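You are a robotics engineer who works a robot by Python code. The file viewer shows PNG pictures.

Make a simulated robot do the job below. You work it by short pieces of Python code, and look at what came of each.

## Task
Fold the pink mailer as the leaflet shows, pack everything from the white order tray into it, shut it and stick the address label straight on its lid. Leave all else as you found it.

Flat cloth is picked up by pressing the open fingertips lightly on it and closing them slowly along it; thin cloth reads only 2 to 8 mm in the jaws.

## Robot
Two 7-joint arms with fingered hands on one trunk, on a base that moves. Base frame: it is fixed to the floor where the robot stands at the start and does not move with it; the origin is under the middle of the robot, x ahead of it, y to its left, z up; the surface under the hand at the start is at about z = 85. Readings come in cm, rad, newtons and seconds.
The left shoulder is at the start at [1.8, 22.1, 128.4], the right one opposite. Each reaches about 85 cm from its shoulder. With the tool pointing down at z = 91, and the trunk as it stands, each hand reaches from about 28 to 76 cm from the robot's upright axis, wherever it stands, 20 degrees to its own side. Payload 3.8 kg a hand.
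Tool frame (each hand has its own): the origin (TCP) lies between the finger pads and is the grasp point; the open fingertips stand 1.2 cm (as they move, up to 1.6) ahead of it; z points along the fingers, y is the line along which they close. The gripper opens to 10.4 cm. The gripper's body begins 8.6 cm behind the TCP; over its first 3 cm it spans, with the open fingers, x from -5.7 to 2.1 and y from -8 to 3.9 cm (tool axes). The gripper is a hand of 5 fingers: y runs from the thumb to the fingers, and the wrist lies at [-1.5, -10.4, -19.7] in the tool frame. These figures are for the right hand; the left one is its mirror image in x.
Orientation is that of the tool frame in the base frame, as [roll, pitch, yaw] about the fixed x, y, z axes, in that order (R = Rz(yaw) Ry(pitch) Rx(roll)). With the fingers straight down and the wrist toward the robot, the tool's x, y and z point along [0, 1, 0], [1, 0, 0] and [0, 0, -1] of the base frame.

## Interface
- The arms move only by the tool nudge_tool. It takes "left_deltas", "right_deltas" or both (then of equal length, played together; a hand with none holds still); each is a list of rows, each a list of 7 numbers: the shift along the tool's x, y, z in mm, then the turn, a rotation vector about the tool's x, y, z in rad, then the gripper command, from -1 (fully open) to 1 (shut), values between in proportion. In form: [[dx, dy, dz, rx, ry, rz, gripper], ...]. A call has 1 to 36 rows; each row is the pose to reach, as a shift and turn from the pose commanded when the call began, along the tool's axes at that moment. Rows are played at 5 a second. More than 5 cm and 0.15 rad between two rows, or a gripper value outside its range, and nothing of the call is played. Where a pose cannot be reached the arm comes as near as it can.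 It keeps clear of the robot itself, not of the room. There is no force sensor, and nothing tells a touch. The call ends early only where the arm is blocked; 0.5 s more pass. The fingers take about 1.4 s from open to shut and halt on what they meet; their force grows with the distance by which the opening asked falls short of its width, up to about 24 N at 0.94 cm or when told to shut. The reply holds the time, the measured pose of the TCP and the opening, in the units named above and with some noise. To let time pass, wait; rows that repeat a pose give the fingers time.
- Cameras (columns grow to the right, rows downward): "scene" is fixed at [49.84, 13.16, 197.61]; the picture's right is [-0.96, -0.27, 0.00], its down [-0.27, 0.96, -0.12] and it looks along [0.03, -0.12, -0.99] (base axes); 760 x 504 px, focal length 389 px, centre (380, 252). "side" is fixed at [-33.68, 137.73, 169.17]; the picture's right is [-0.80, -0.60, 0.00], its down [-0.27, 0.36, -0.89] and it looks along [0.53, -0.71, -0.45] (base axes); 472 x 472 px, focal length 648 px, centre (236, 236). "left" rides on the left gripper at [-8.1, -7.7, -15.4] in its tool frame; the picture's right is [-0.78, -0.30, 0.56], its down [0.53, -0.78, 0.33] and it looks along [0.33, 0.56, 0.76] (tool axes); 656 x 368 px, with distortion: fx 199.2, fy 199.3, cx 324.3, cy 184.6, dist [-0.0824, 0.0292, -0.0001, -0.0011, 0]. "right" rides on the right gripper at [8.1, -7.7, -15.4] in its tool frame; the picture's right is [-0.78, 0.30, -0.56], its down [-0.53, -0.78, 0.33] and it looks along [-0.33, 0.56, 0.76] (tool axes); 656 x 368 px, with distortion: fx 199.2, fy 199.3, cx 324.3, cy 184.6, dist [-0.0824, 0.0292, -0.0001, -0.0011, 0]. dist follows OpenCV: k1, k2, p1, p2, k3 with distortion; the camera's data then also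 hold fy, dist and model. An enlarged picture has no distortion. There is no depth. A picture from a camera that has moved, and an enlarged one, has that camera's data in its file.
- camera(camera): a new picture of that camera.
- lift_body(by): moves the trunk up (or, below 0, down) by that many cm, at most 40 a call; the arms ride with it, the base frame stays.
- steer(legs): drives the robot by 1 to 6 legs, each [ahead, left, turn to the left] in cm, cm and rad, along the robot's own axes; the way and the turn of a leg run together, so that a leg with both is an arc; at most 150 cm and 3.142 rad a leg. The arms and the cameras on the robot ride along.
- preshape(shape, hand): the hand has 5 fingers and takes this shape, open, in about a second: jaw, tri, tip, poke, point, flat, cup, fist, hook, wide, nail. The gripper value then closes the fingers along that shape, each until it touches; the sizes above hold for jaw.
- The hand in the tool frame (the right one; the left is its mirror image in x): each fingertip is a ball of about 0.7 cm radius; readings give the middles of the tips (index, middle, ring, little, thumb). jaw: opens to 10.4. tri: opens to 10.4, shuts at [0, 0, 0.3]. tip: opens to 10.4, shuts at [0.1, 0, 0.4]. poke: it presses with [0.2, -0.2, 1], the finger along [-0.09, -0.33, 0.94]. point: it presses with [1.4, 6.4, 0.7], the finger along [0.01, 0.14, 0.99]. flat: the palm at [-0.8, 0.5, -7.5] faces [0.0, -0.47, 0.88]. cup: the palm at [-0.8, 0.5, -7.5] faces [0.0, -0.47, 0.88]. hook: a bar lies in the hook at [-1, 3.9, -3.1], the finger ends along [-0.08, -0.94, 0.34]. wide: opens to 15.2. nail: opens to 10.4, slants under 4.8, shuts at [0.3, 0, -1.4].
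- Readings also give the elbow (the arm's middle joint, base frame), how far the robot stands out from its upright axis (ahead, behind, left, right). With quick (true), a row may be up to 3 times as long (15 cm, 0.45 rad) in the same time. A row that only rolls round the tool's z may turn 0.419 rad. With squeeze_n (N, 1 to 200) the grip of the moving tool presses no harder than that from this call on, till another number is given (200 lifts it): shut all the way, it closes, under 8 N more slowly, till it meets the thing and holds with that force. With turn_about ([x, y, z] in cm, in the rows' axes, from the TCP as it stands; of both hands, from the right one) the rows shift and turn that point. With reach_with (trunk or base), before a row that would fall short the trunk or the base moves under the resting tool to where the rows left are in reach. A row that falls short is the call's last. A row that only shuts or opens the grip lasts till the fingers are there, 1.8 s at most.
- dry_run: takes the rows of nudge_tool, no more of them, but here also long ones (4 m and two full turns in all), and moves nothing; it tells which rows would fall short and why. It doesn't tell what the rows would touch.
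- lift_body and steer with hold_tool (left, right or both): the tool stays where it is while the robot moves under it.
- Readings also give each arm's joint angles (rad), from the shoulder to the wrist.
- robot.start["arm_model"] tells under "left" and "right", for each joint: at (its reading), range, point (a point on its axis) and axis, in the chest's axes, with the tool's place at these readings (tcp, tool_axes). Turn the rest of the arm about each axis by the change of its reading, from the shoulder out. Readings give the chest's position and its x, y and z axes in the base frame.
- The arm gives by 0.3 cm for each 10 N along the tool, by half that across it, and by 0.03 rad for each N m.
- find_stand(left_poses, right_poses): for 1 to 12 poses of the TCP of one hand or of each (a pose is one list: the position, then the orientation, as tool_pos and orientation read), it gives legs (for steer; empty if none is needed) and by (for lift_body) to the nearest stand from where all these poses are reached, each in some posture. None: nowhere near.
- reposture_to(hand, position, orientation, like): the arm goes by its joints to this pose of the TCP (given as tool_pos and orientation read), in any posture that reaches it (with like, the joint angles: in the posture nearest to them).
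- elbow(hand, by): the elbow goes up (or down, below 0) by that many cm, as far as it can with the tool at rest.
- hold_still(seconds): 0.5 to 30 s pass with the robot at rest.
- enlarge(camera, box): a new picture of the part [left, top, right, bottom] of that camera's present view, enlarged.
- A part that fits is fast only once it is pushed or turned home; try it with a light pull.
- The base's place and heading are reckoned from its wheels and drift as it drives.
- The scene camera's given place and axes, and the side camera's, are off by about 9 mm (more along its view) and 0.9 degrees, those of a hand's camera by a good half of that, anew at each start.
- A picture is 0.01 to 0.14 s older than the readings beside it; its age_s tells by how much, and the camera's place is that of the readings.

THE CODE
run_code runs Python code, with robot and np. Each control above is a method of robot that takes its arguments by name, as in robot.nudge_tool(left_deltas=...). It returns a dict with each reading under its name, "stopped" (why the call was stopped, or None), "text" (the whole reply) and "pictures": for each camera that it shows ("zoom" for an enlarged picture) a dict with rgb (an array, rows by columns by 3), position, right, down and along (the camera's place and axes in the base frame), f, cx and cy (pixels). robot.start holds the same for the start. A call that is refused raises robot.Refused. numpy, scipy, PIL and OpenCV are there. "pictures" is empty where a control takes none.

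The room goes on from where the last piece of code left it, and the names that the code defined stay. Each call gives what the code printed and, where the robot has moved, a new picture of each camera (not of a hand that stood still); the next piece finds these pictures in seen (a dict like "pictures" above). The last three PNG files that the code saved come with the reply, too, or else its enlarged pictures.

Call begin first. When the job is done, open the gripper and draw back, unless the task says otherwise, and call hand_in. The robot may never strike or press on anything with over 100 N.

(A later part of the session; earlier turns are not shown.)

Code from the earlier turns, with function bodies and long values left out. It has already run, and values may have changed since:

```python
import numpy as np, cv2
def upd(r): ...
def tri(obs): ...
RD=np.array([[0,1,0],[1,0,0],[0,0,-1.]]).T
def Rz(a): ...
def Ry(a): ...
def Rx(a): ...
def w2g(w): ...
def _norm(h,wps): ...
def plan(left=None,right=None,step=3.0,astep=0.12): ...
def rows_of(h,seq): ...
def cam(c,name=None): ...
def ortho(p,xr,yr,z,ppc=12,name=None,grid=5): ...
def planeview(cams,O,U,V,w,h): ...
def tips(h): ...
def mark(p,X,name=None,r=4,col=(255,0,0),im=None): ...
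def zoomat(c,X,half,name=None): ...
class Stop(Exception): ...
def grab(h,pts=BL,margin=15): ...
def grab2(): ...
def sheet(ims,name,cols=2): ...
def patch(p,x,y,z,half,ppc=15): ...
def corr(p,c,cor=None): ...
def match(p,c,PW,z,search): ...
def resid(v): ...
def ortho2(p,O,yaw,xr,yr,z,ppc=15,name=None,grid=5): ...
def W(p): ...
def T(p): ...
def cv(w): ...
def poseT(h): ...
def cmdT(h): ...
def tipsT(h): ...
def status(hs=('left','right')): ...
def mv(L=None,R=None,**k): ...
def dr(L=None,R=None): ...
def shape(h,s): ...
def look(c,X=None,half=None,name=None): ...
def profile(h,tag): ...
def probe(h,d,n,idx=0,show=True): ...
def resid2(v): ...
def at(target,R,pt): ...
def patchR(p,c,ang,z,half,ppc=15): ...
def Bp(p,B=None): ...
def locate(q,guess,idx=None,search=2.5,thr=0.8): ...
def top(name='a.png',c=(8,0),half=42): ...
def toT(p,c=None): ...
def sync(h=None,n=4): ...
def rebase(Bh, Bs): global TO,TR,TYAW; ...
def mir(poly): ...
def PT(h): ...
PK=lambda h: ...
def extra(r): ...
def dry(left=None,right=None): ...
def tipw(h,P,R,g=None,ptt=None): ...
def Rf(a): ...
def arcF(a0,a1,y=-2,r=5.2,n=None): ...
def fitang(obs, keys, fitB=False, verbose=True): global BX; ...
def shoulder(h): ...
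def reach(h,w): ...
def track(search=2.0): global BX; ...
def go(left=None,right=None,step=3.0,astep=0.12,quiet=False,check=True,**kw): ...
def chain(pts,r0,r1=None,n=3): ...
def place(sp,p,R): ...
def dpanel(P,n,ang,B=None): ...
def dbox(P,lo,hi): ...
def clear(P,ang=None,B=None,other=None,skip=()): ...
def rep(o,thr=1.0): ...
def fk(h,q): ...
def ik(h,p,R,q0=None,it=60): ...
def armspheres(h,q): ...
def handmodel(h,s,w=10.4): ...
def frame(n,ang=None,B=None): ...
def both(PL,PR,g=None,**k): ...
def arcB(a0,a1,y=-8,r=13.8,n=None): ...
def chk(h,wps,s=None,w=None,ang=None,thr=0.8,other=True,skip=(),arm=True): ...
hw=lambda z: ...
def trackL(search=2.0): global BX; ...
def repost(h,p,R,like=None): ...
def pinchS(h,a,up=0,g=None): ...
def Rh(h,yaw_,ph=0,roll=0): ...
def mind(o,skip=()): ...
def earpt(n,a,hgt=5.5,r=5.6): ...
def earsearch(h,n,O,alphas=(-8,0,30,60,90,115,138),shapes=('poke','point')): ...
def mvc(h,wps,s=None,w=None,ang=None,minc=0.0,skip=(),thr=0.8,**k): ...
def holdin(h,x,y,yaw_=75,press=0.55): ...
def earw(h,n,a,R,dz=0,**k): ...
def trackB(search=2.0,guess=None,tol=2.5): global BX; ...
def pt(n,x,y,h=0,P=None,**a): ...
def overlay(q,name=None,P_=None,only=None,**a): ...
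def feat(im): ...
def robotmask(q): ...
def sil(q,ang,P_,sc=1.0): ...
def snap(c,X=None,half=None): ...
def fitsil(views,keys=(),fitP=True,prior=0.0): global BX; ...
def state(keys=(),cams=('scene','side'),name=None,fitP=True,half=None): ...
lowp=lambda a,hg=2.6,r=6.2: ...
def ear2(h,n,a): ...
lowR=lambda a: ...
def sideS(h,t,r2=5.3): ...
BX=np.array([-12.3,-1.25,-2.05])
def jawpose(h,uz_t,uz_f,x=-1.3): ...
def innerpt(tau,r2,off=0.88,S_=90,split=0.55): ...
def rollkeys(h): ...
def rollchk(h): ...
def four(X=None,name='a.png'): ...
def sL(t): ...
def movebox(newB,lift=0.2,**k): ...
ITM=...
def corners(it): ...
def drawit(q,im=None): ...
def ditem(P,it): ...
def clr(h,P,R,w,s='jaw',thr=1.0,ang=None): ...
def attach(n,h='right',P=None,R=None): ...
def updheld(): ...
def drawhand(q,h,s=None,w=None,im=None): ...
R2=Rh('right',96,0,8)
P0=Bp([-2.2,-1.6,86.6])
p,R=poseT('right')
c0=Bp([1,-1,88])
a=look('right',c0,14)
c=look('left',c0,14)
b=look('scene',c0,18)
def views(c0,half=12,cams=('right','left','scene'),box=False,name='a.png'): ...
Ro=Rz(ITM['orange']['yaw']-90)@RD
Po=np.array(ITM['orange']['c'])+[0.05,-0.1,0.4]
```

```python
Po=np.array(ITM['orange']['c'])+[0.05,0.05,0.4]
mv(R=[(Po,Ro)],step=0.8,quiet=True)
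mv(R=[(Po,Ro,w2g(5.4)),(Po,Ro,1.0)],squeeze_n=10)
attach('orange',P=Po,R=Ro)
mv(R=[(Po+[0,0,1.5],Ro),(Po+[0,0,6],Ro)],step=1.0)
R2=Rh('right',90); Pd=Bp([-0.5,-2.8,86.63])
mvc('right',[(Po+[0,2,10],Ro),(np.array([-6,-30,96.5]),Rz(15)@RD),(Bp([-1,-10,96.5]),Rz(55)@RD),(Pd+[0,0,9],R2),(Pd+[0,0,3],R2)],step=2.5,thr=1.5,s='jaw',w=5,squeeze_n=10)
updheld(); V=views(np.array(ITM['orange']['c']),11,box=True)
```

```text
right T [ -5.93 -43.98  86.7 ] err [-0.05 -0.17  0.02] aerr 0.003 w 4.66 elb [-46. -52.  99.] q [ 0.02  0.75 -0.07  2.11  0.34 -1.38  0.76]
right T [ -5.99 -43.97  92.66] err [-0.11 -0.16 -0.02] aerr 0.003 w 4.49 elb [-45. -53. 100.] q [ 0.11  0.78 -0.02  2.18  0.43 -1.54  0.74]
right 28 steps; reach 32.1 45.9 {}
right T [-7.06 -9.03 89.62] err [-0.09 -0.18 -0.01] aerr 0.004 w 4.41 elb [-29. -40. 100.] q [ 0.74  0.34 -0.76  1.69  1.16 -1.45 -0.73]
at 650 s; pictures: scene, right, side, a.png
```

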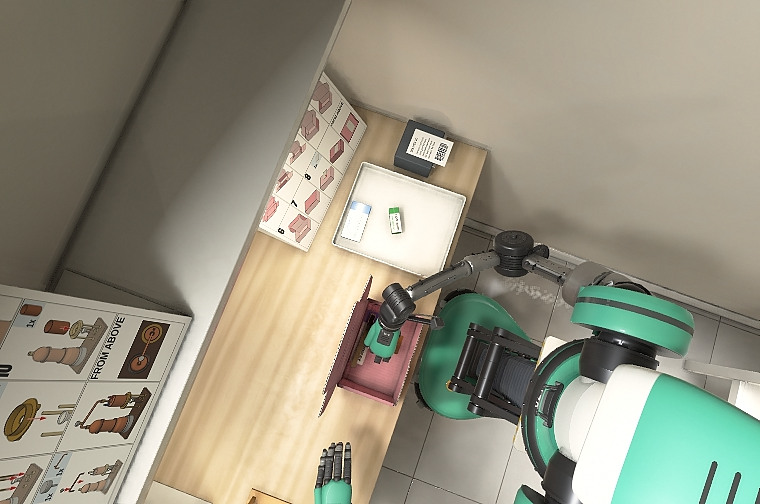

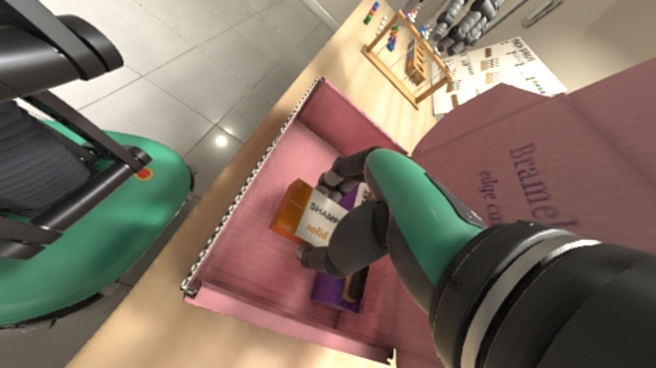

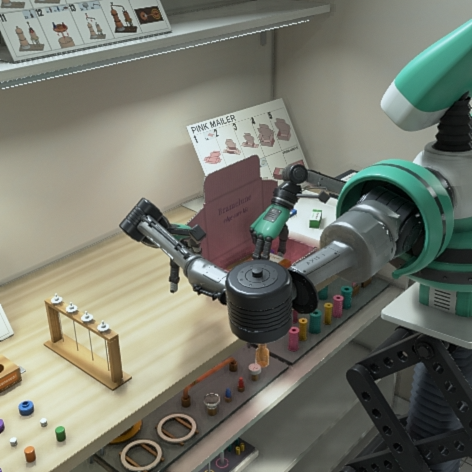

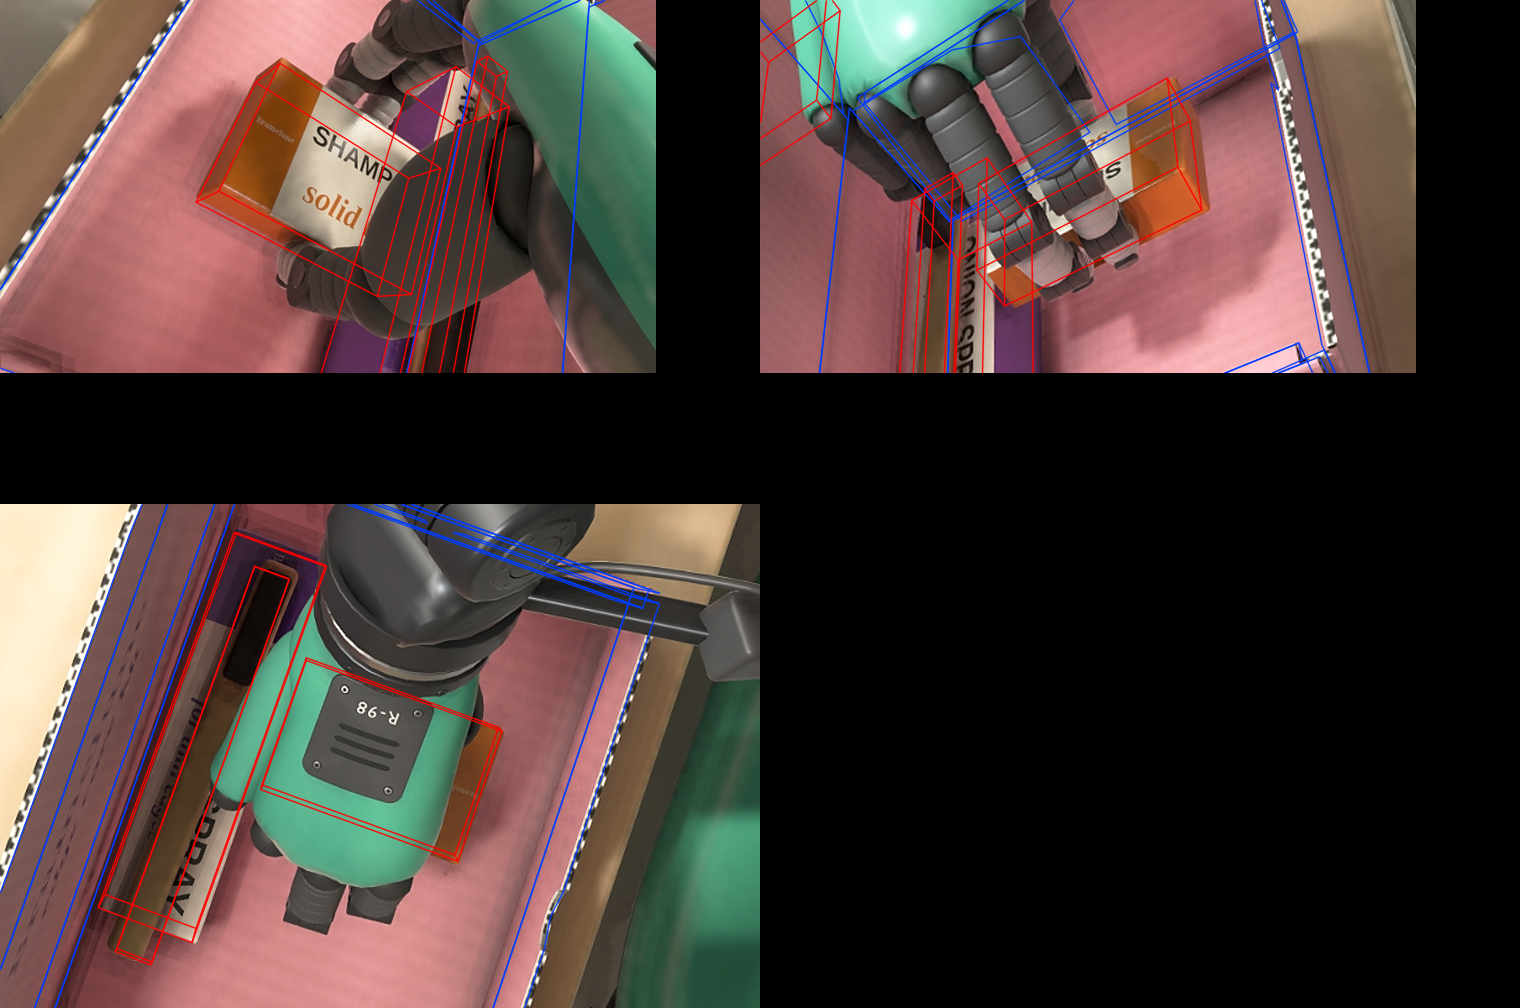

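```python
mv(R=[(Pd+[0,0,0.8],R2),(Pd,R2)],step=0.5,squeeze_n=10)
mv(R=[(Pd,R2,w2g(5.1)),(Pd,R2,w2g(5.7)),(Pd,R2,w2g(6.1))]); updheld(); ITM['orange']['c'][2]=86.23
Rg=Rz(ITM['green']['yaw']-90)@RD; Pg=np.array(ITM['green']['c'])+[0.0,0.05,0.35]
mv(R=[(Pd+[0,0,3],R2),(Pd+[-0.5,0,10],R2)],step=1.5,quiet=True)
V=views(Bp([0,0,87]),13,box=True,name='b.png')
mvc('right',[(Bp([-1,-12,97]),Rz(55)@RD),(np.array([-5,-31,97]),Rg,w2g(4.2)),(Pg+[0,0,9],Rg),(Pg+[0,0,3],Rg)],step=2.5,thr=1.5,s='jaw',w=6)
V=views(Pg,9)
```

```text
right T [-7.03 -9.1  86.59] err [-0.05 -0.26 -0.04] aerr 0.002 w 4.41 elb [-30. -40.  99.] q [ 0.7   0.34 -0.78  1.64  1.13 -1.4  -0.78]
right T [-7.02 -9.09 86.56] err [-0.04 -0.25 -0.07] aerr 0.002 w 6.07 elb [-30. -40. 100.] q [ 0.7   0.34 -0.78  1.64  1.13 -1.4  -0.78]
right 24 steps; reach 34.7 45.3 {}
right T [  2.03 -41.35  90.03] err [-0.04 -0.07  0.03] aerr 0.002 w 4.27 elb [-38. -53. 102.] q [ 0.43  0.79 -0.21  1.72  0.99 -1.23 -0.22]
at 667 s; pictures: scene, right, side, b.png, a.png
```

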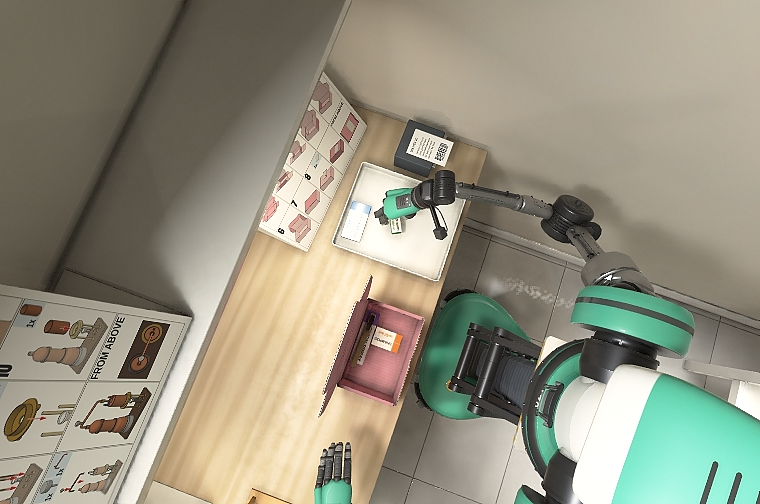

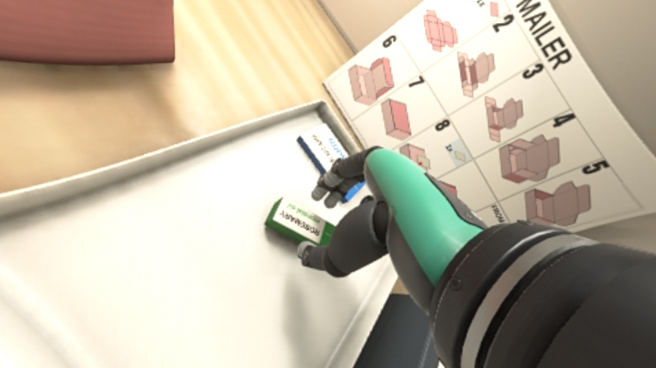

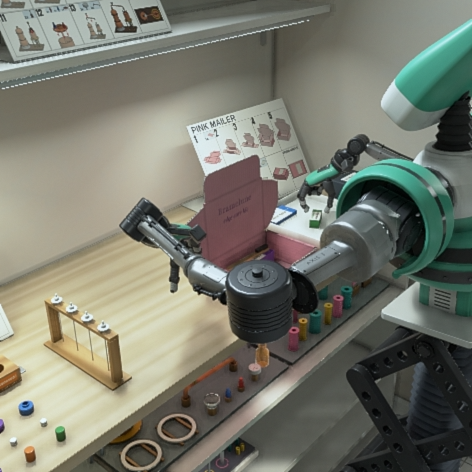

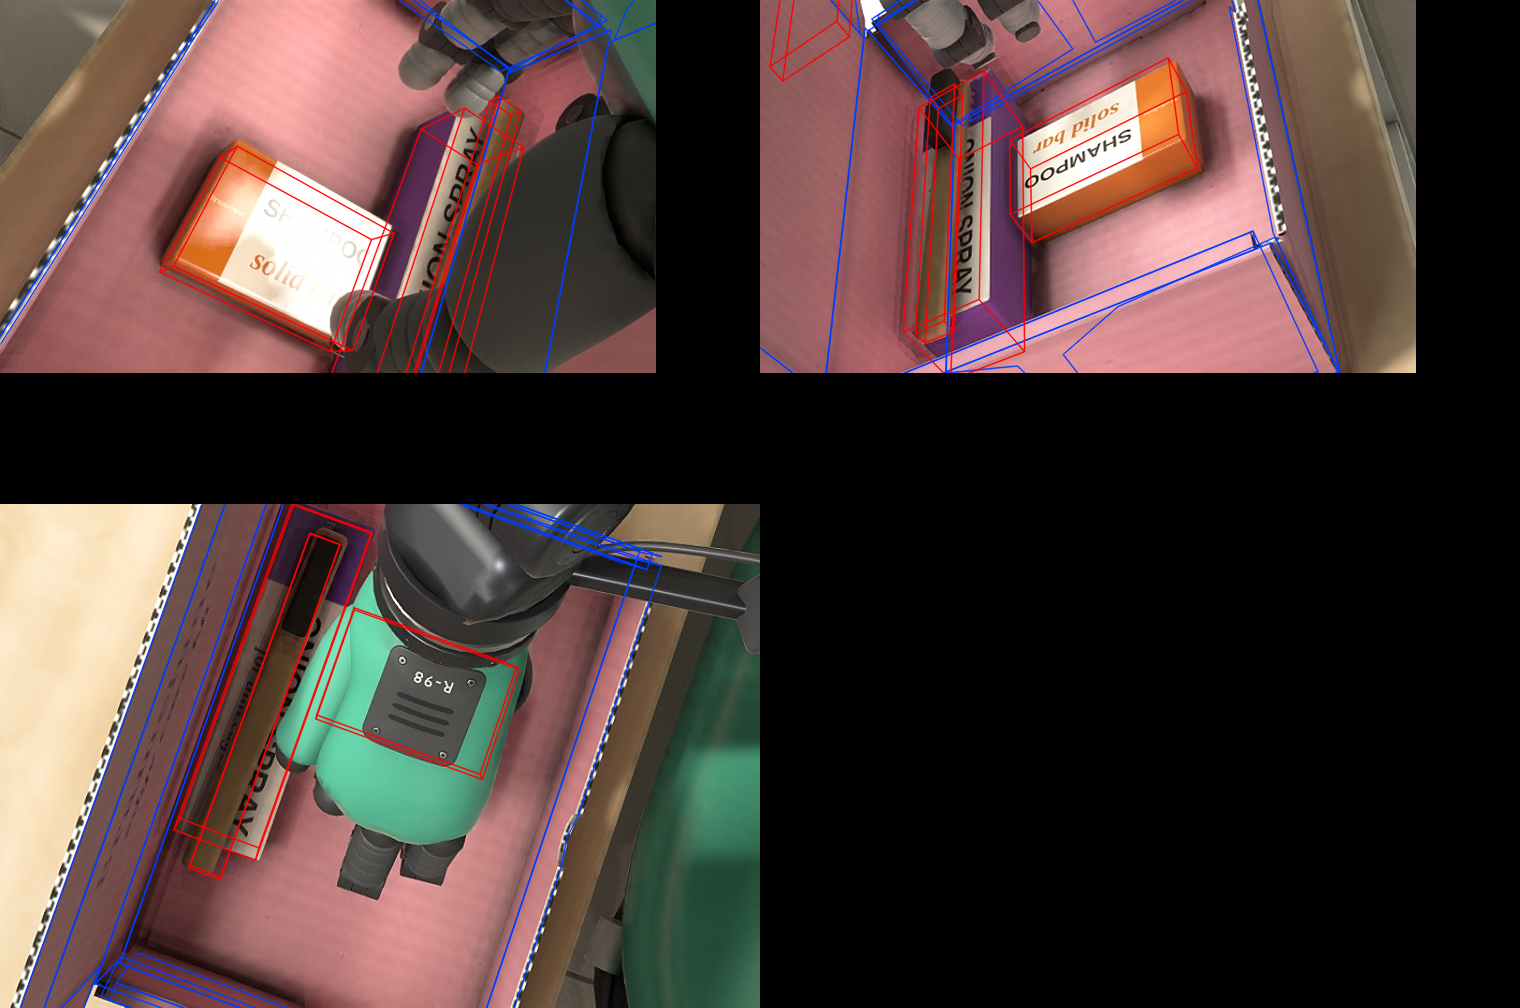

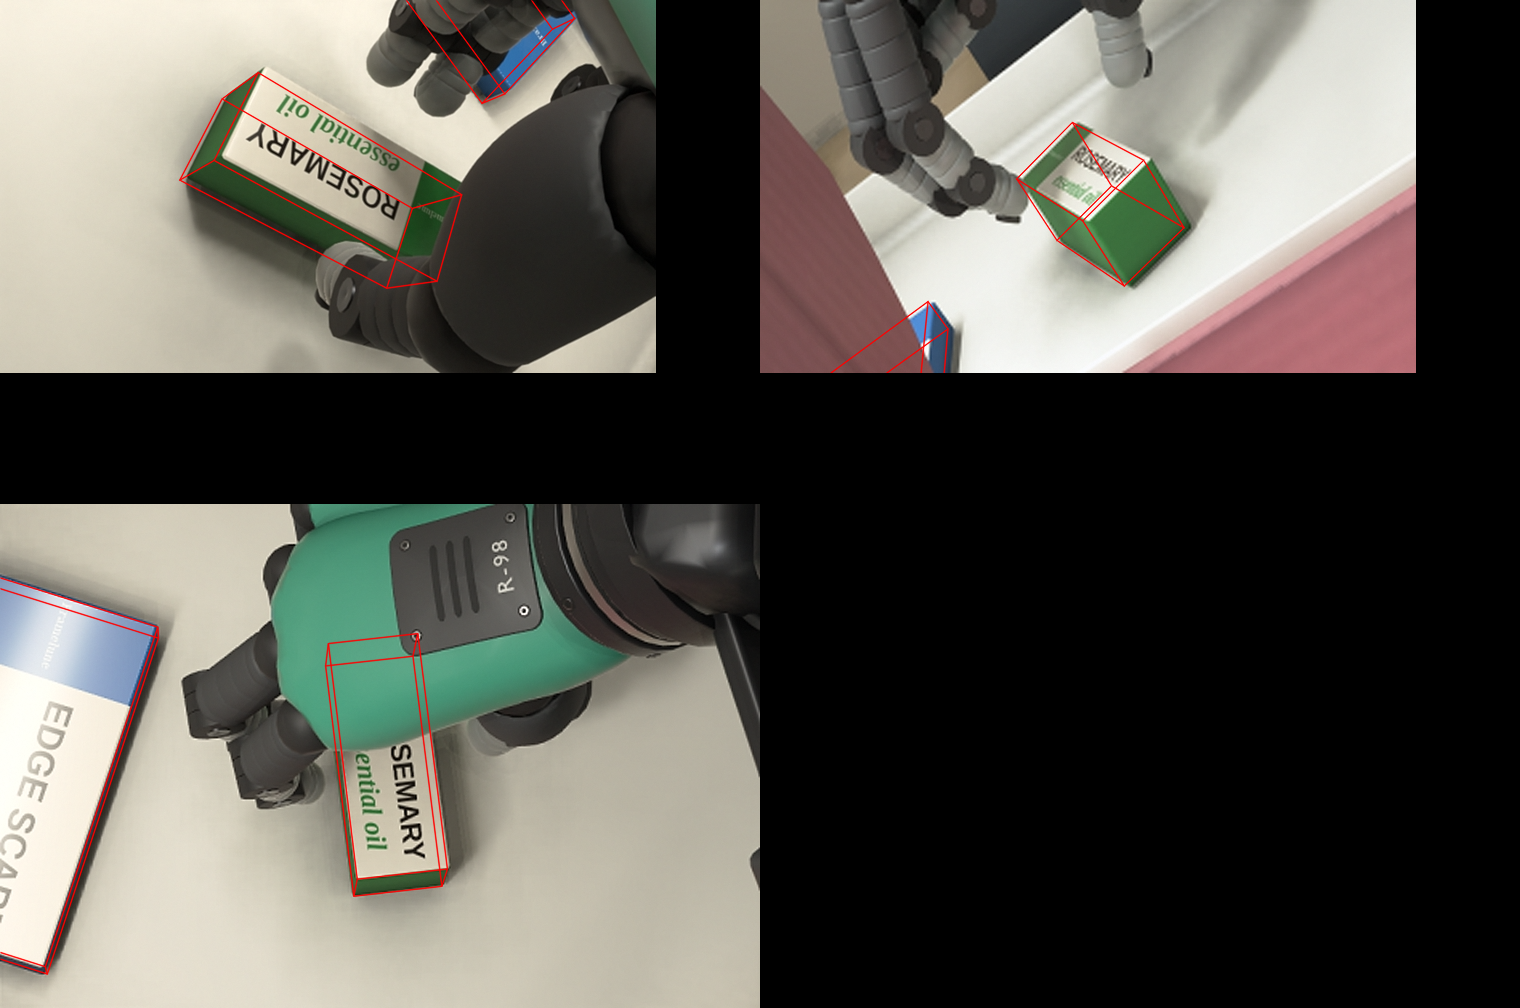

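```python
mv(R=[(Pg,Rg)],step=0.8,quiet=True)
mv(R=[(Pg,Rg,w2g(3.3)),(Pg,Rg,1.0)],squeeze_n=10)
attach('green',P=Pg,R=Rg)
mv(R=[(Pg+[0,0,1.5],Rg),(Pg+[0,0,6],Rg)],step=1.0)
Pd=Bp([-0.4,4.7,86.95])
mvc('right',[(Pg+[0,2,10],Rg),(np.array([-6.5,-31,97]),Rg),(Bp([-1,-10,97]),Rz(55)@RD),(Pd+[0,0,10],R2),(Pd+[0,0,3.5],R2)],step=2.5,thr=1.5,s='jaw',w=3,squeeze_n=10)
updheld(); V=views(np.array(ITM['green']['c']),11,box=True)
```

```text
right T [  2.03 -41.43  87.02] err [-0.04 -0.15  0.02] aerr 0.002 w 2.69 elb [-39. -52. 102.] q [ 0.4   0.77 -0.23  1.67  0.98 -1.17 -0.26]
right T [  2.07 -41.41  93.13] err [-0.   -0.13  0.13] aerr 0.002 w 2.48 elb [-38. -53. 103.] q [ 0.47  0.81 -0.2   1.74  1.02 -1.29 -0.2 ]
right 29 steps; reach 33.4 48.5 {}
right T [-6.9  -1.56 90.35] err [ 0.02 -0.22 -0.1 ] aerr 0.006 w 2.43 elb [-26. -36. 102.] q [ 0.87  0.2  -0.91  1.56  1.12 -1.37 -0.62]
at 682 s; pictures: scene, right, side, a.png
```

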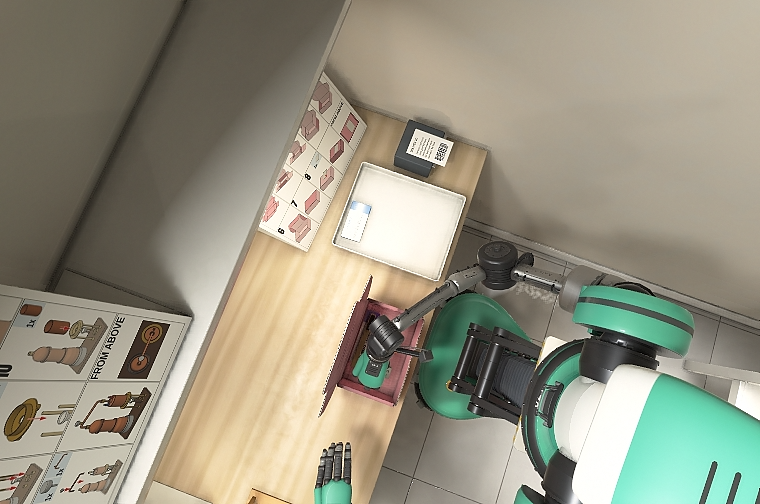

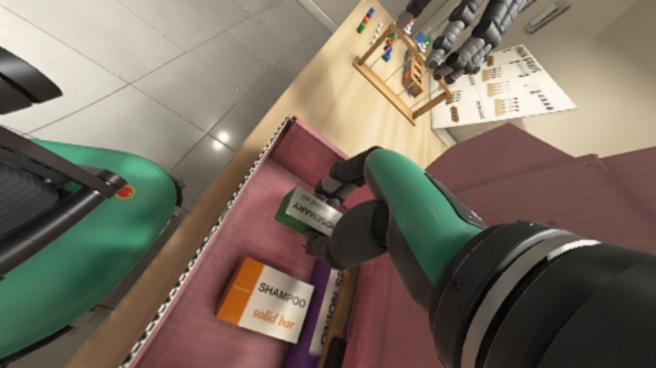

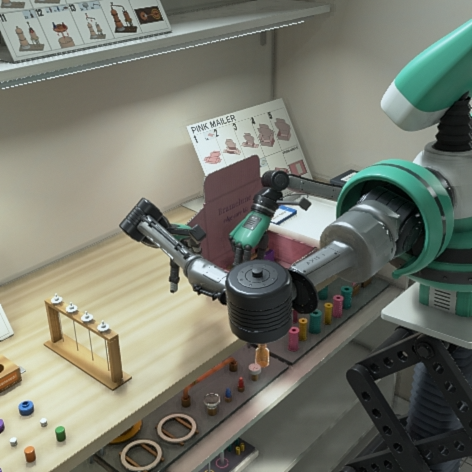

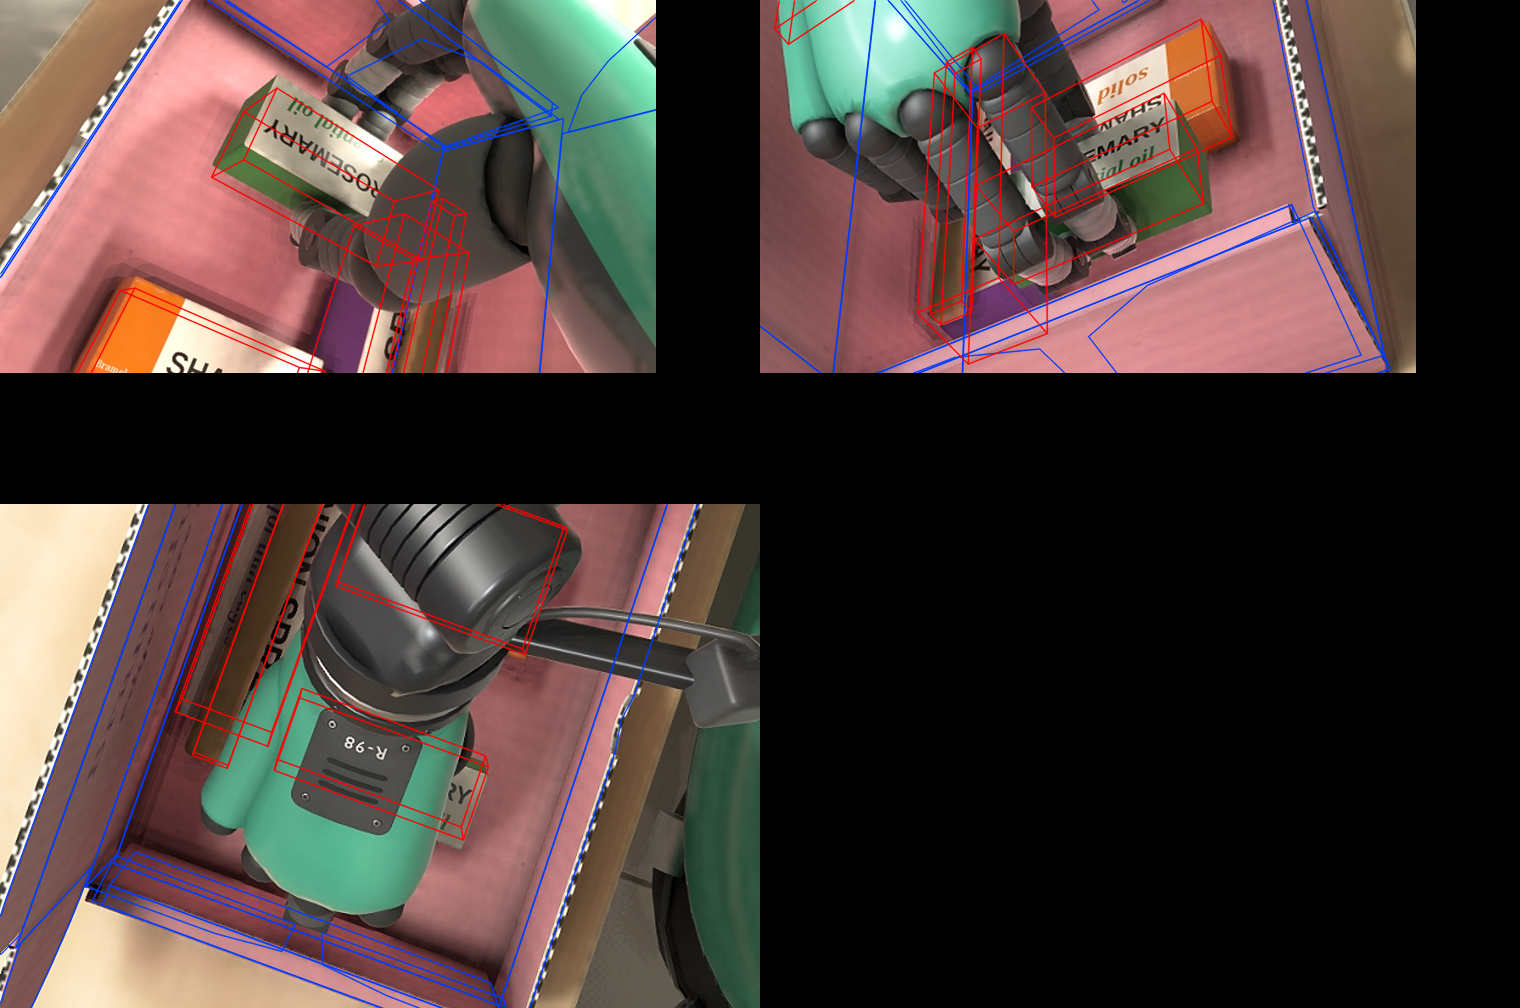

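```python
Pd=Pd+[0,-0.2,0]
mv(R=[(Pd+[0,0,0.8],R2),(Pd,R2)],step=0.5,squeeze_n=10)
mv(R=[(Pd,R2,w2g(3.0)),(Pd,R2,w2g(3.5)),(Pd,R2,w2g(3.9))]); updheld(); ITM['green']['c'][2]=86.6
mv(R=[(Pd+[0,0,3],R2),(Pd+[-0.5,-1,10],R2)],step=1.5,quiet=True)
mvc('right',[(Bp([-1,-12,97]),Rz(55)@RD),(np.array([-5,-31,97]),Rz(10)@RD),(np.array([6,-38,96]),Rz(2)@RD)],step=2.5,thr=1.5,s='jaw',w=4)
V=views(Bp([0,0,87]),13,cams=('left','scene'),box=True,name='b.png')
V=views(np.array(ITM['blue']['c']),9,cams=('right','scene','side'))
```

```text
right T [-6.94 -1.73 86.93] err [-0.02 -0.19 -0.02] aerr 0.004 w 2.43 elb [-27. -36. 100.] q [ 0.82  0.2  -0.93  1.52  1.1  -1.31 -0.67]
right T [-6.97 -1.8  86.93] err [-0.04 -0.25 -0.02] aerr 0.006 w 3.9 elb [-26. -36. 101.] q [ 0.82  0.2  -0.93  1.51  1.1  -1.31 -0.67]
right 23 steps; reach 33.2 44.9 {}
right T [  6.05 -38.16  96.07] err [ 0.05 -0.16  0.07] aerr 0.007 w 3.92 elb [-33. -51. 104.] q [ 0.7   0.73 -0.42  1.75  0.68 -1.4   0.38]
at 698 s; pictures: scene, right, side, b.png, a.png
```

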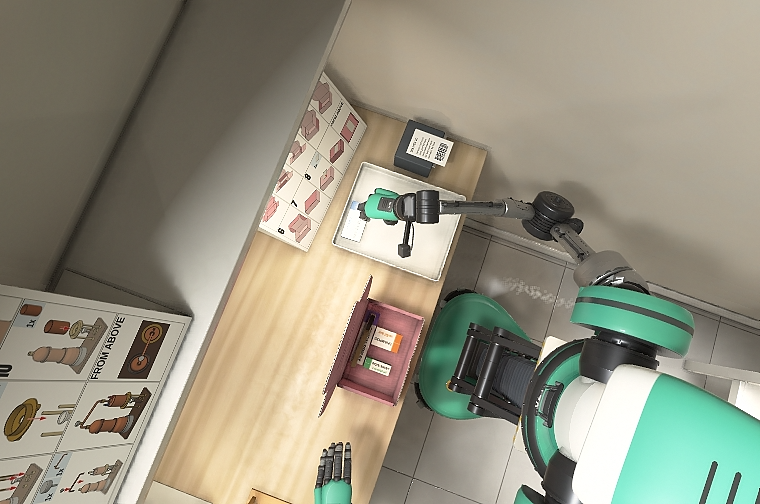

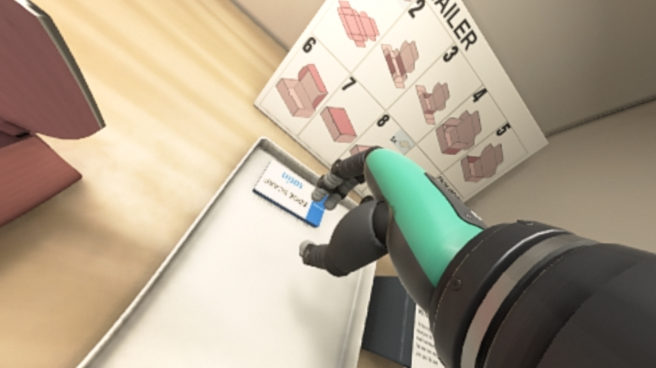

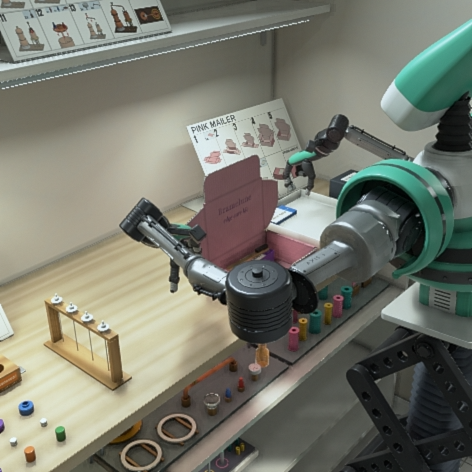

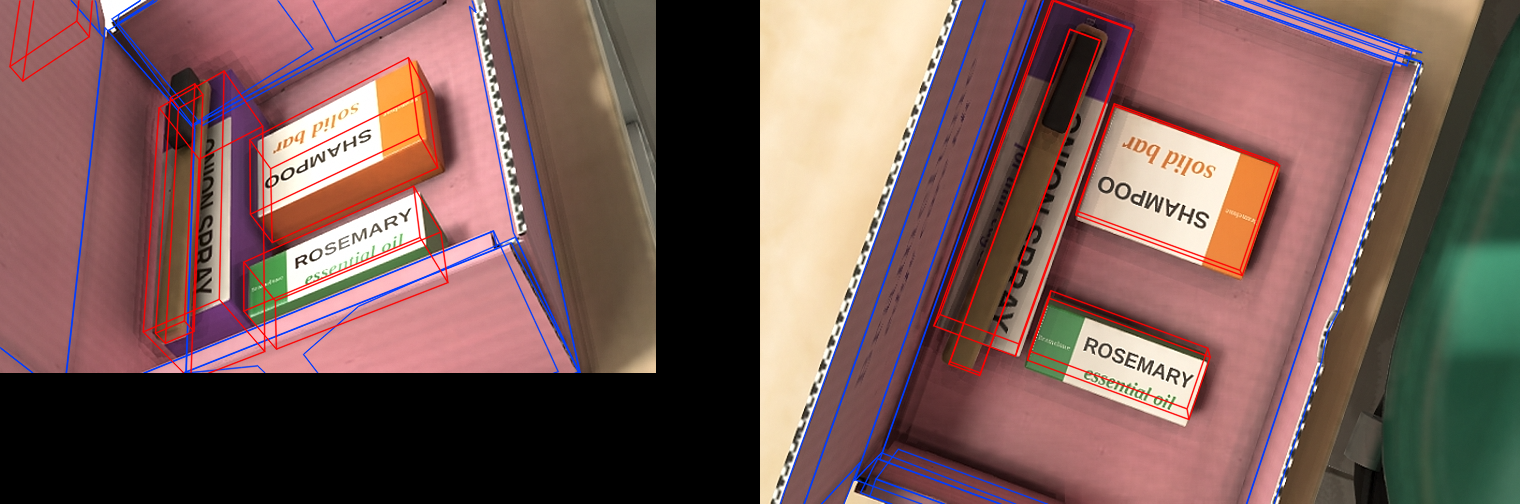

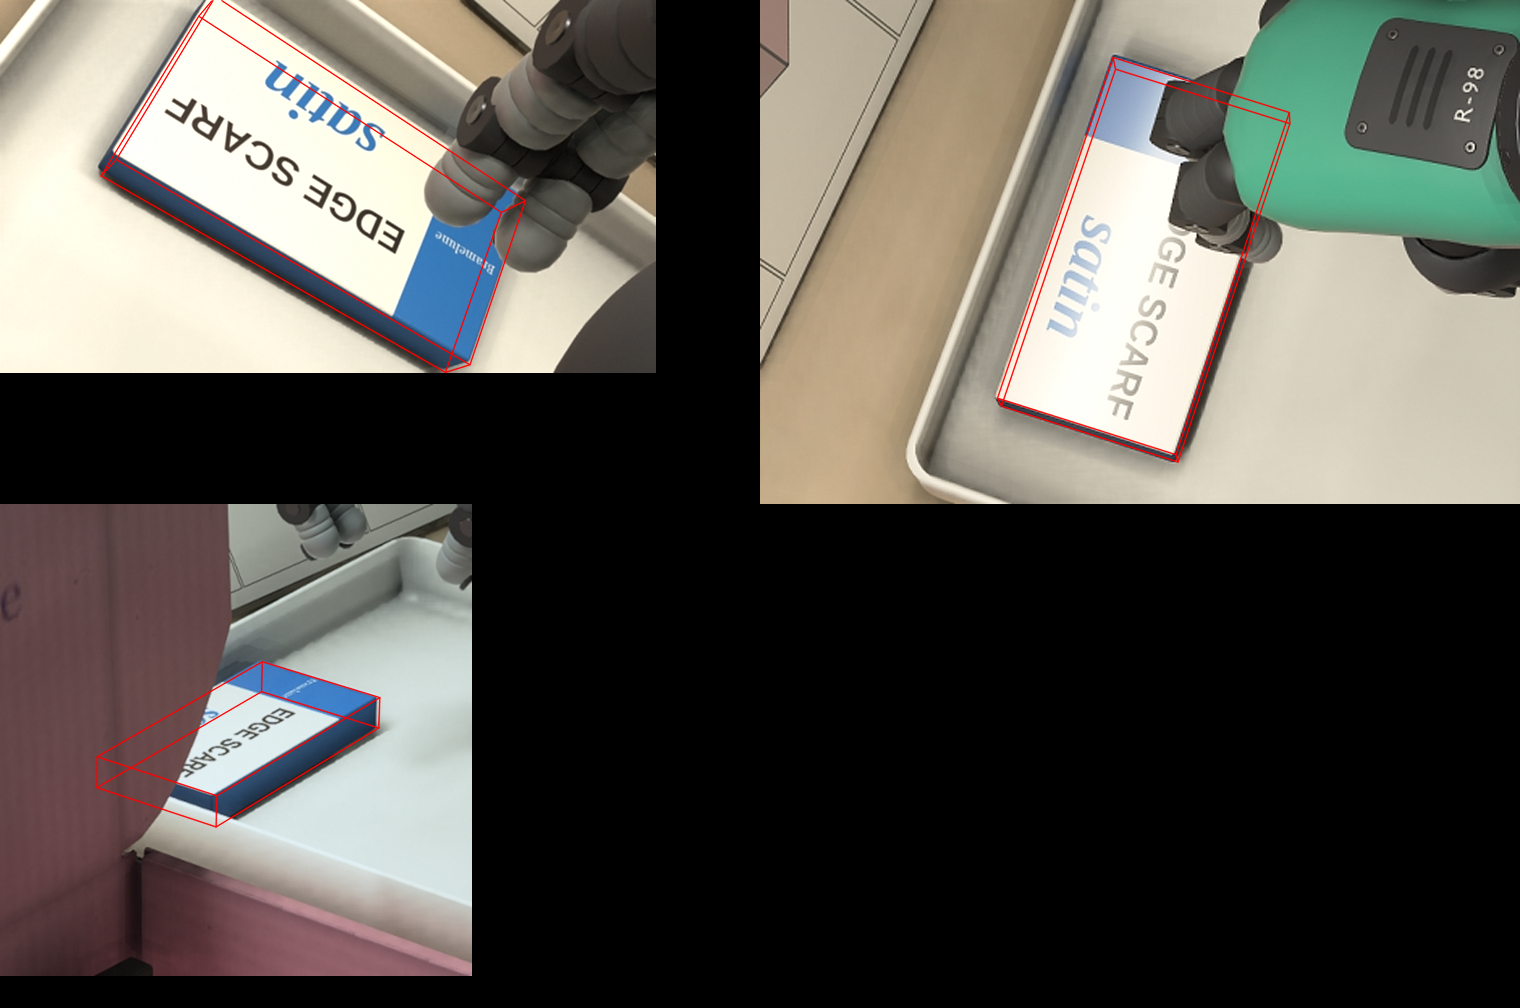

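```python
Rb=Rz(2.2)@RD; Pq=np.array([12.2,-37.4,87.75])
mv(R=[(Pq+[0,0,4],Rb,1.0),(Pq+[0,0,0.6],Rb,1.0)],step=1.5,squeeze_n=10)
for dz in (0,-0.15,-0.3):
    mv(R=[(Pq+[0,0,dz],Rb)],step=0.3); print(tipsT('right')[:,2].round(2))
mv(R=[(Pq+[-2,0,-0.3],Rb)],step=0.3)
V=views(np.array(ITM['blue']['c']),10,cams=('right','scene','side'))
```

```text
right T [ 12.1 -37.7  88.2] err [-0.1  -0.3  -0.15] aerr 0.004 w 0.0 elb [-30. -47. 103.] q [ 0.77  0.57 -0.52  1.38  0.59 -1.17  0.28]
right T [ 12.16 -37.56  87.96] err [-0.04 -0.16  0.21] aerr 0.006 w 0.0 elb [-30. -47. 103.] q [ 0.77  0.56 -0.52  1.37  0.58 -1.16  0.28]
[87.59 87.64 94.54 94.96 87.75]
right T [ 12.19 -37.54  87.94] err [-0.01 -0.14  0.34] aerr 0.008 w 0.0 elb [-30. -47. 103.] q [ 0.77  0.56 -0.52  1.37  0.58 -1.16  0.28]
[87.57 87.62 94.53 94.97 87.73]
right T [ 12.21 -37.52  87.94] err [ 0.01 -0.12  0.49] aerr 0.009 w 0.0 elb [-30. -47. 103.] q [ 0.77  0.56 -0.52  1.37  0.58 -1.15  0.28]
[87.58 87.62 94.44 94.97 87.73]
right T [ 10.27 -37.48  87.94] err [ 0.07 -0.08  0.49] aerr 0.011 w 0.0 elb [-32. -48. 102.] q [ 0.7   0.6  -0.5   1.48  0.58 -1.17  0.32]
at 708 s; pictures: scene, right, side, a.png
```

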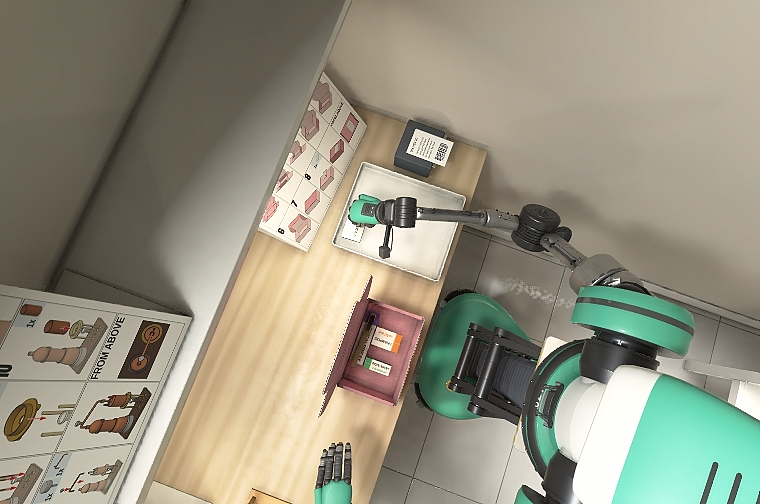

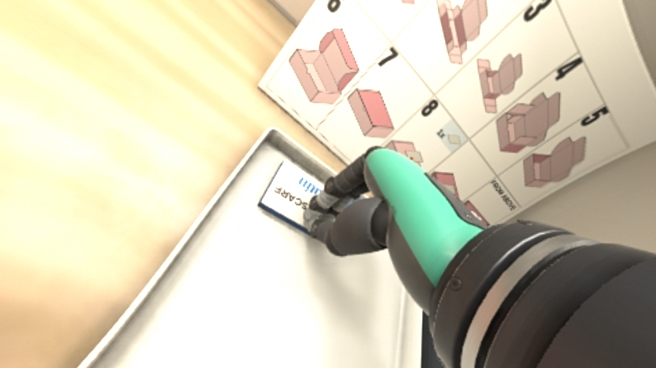

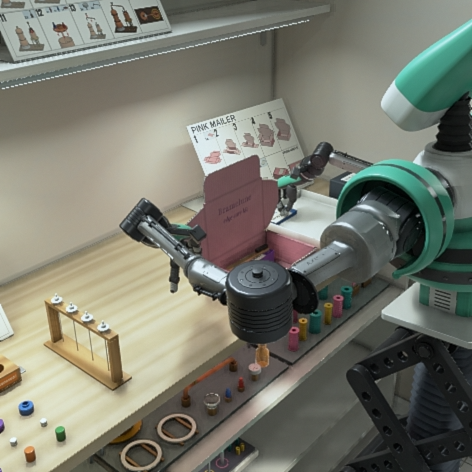

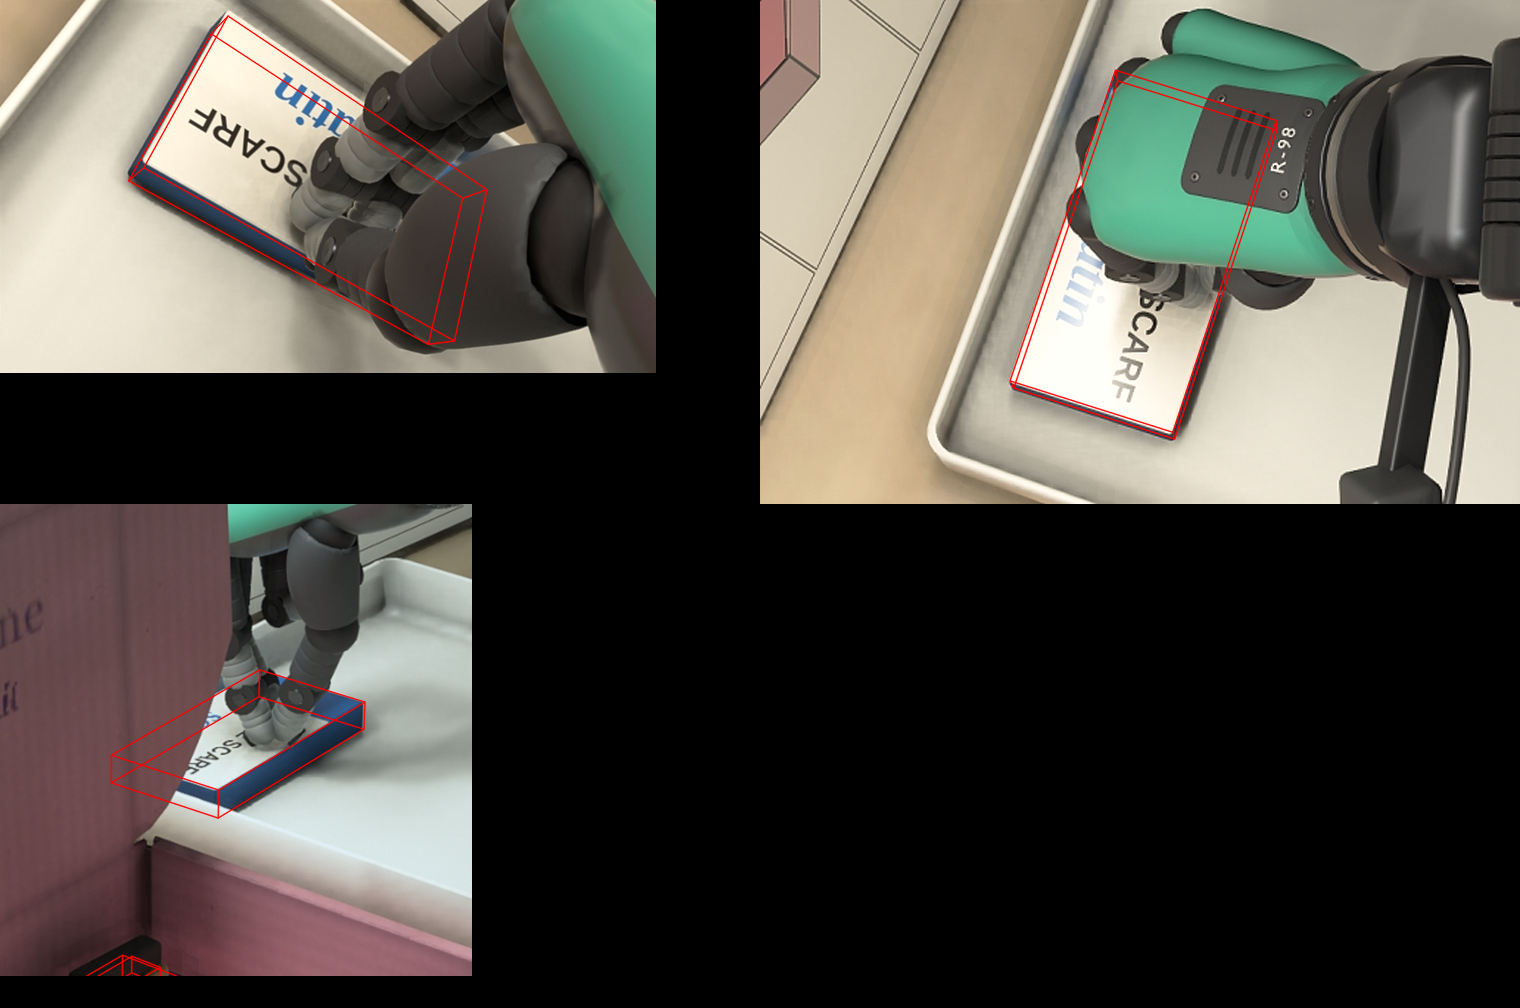

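```python
mv(R=[(Pq+[-2,0,3],Rb),(Pq+[-3,0,8],Rb)],step=1.5,quiet=True)
shape('right','point')
Rq=Rz(2.2)@Ry(-8)@RD
w1=tipw('right',np.array([15.6,-37.3,90]),Rq)
mv(R=[w1],step=2); print(tipsT('right').round(2))
mv(R=[tipw('right',np.array([15.75,-37.3,87.6]),Rq)],step=0.6); print(tipsT('right')[0].round(2))
V=views(np.array([15,-37.5,87]),6,cams=('right','scene','side'))
```

```text
right T [  9.29 -39.09  89.12] err [ 0.02 -0.19  0.14] aerr 0.005 w 9.61 elb [-35. -51. 102.] q [ 0.57  0.7  -0.44  1.63  0.56 -1.05  0.36]
[[ 15.39 -37.46  89.93]
 [  7.86 -40.16  94.69]
 [  7.42 -41.69  95.24]
 [  7.68 -42.83  95.64]
 [ 11.87 -37.13  92.16]]
right T [  9.39 -39.05  86.49] err [-0.04 -0.14 -0.09] aerr 0.004 w 9.61 elb [-35. -50. 101.] q [ 0.55  0.68 -0.45  1.58  0.54 -1.    0.36]
[ 15.49 -37.41  87.3 ]
at 718 s; pictures: scene, right, side, a.png
```

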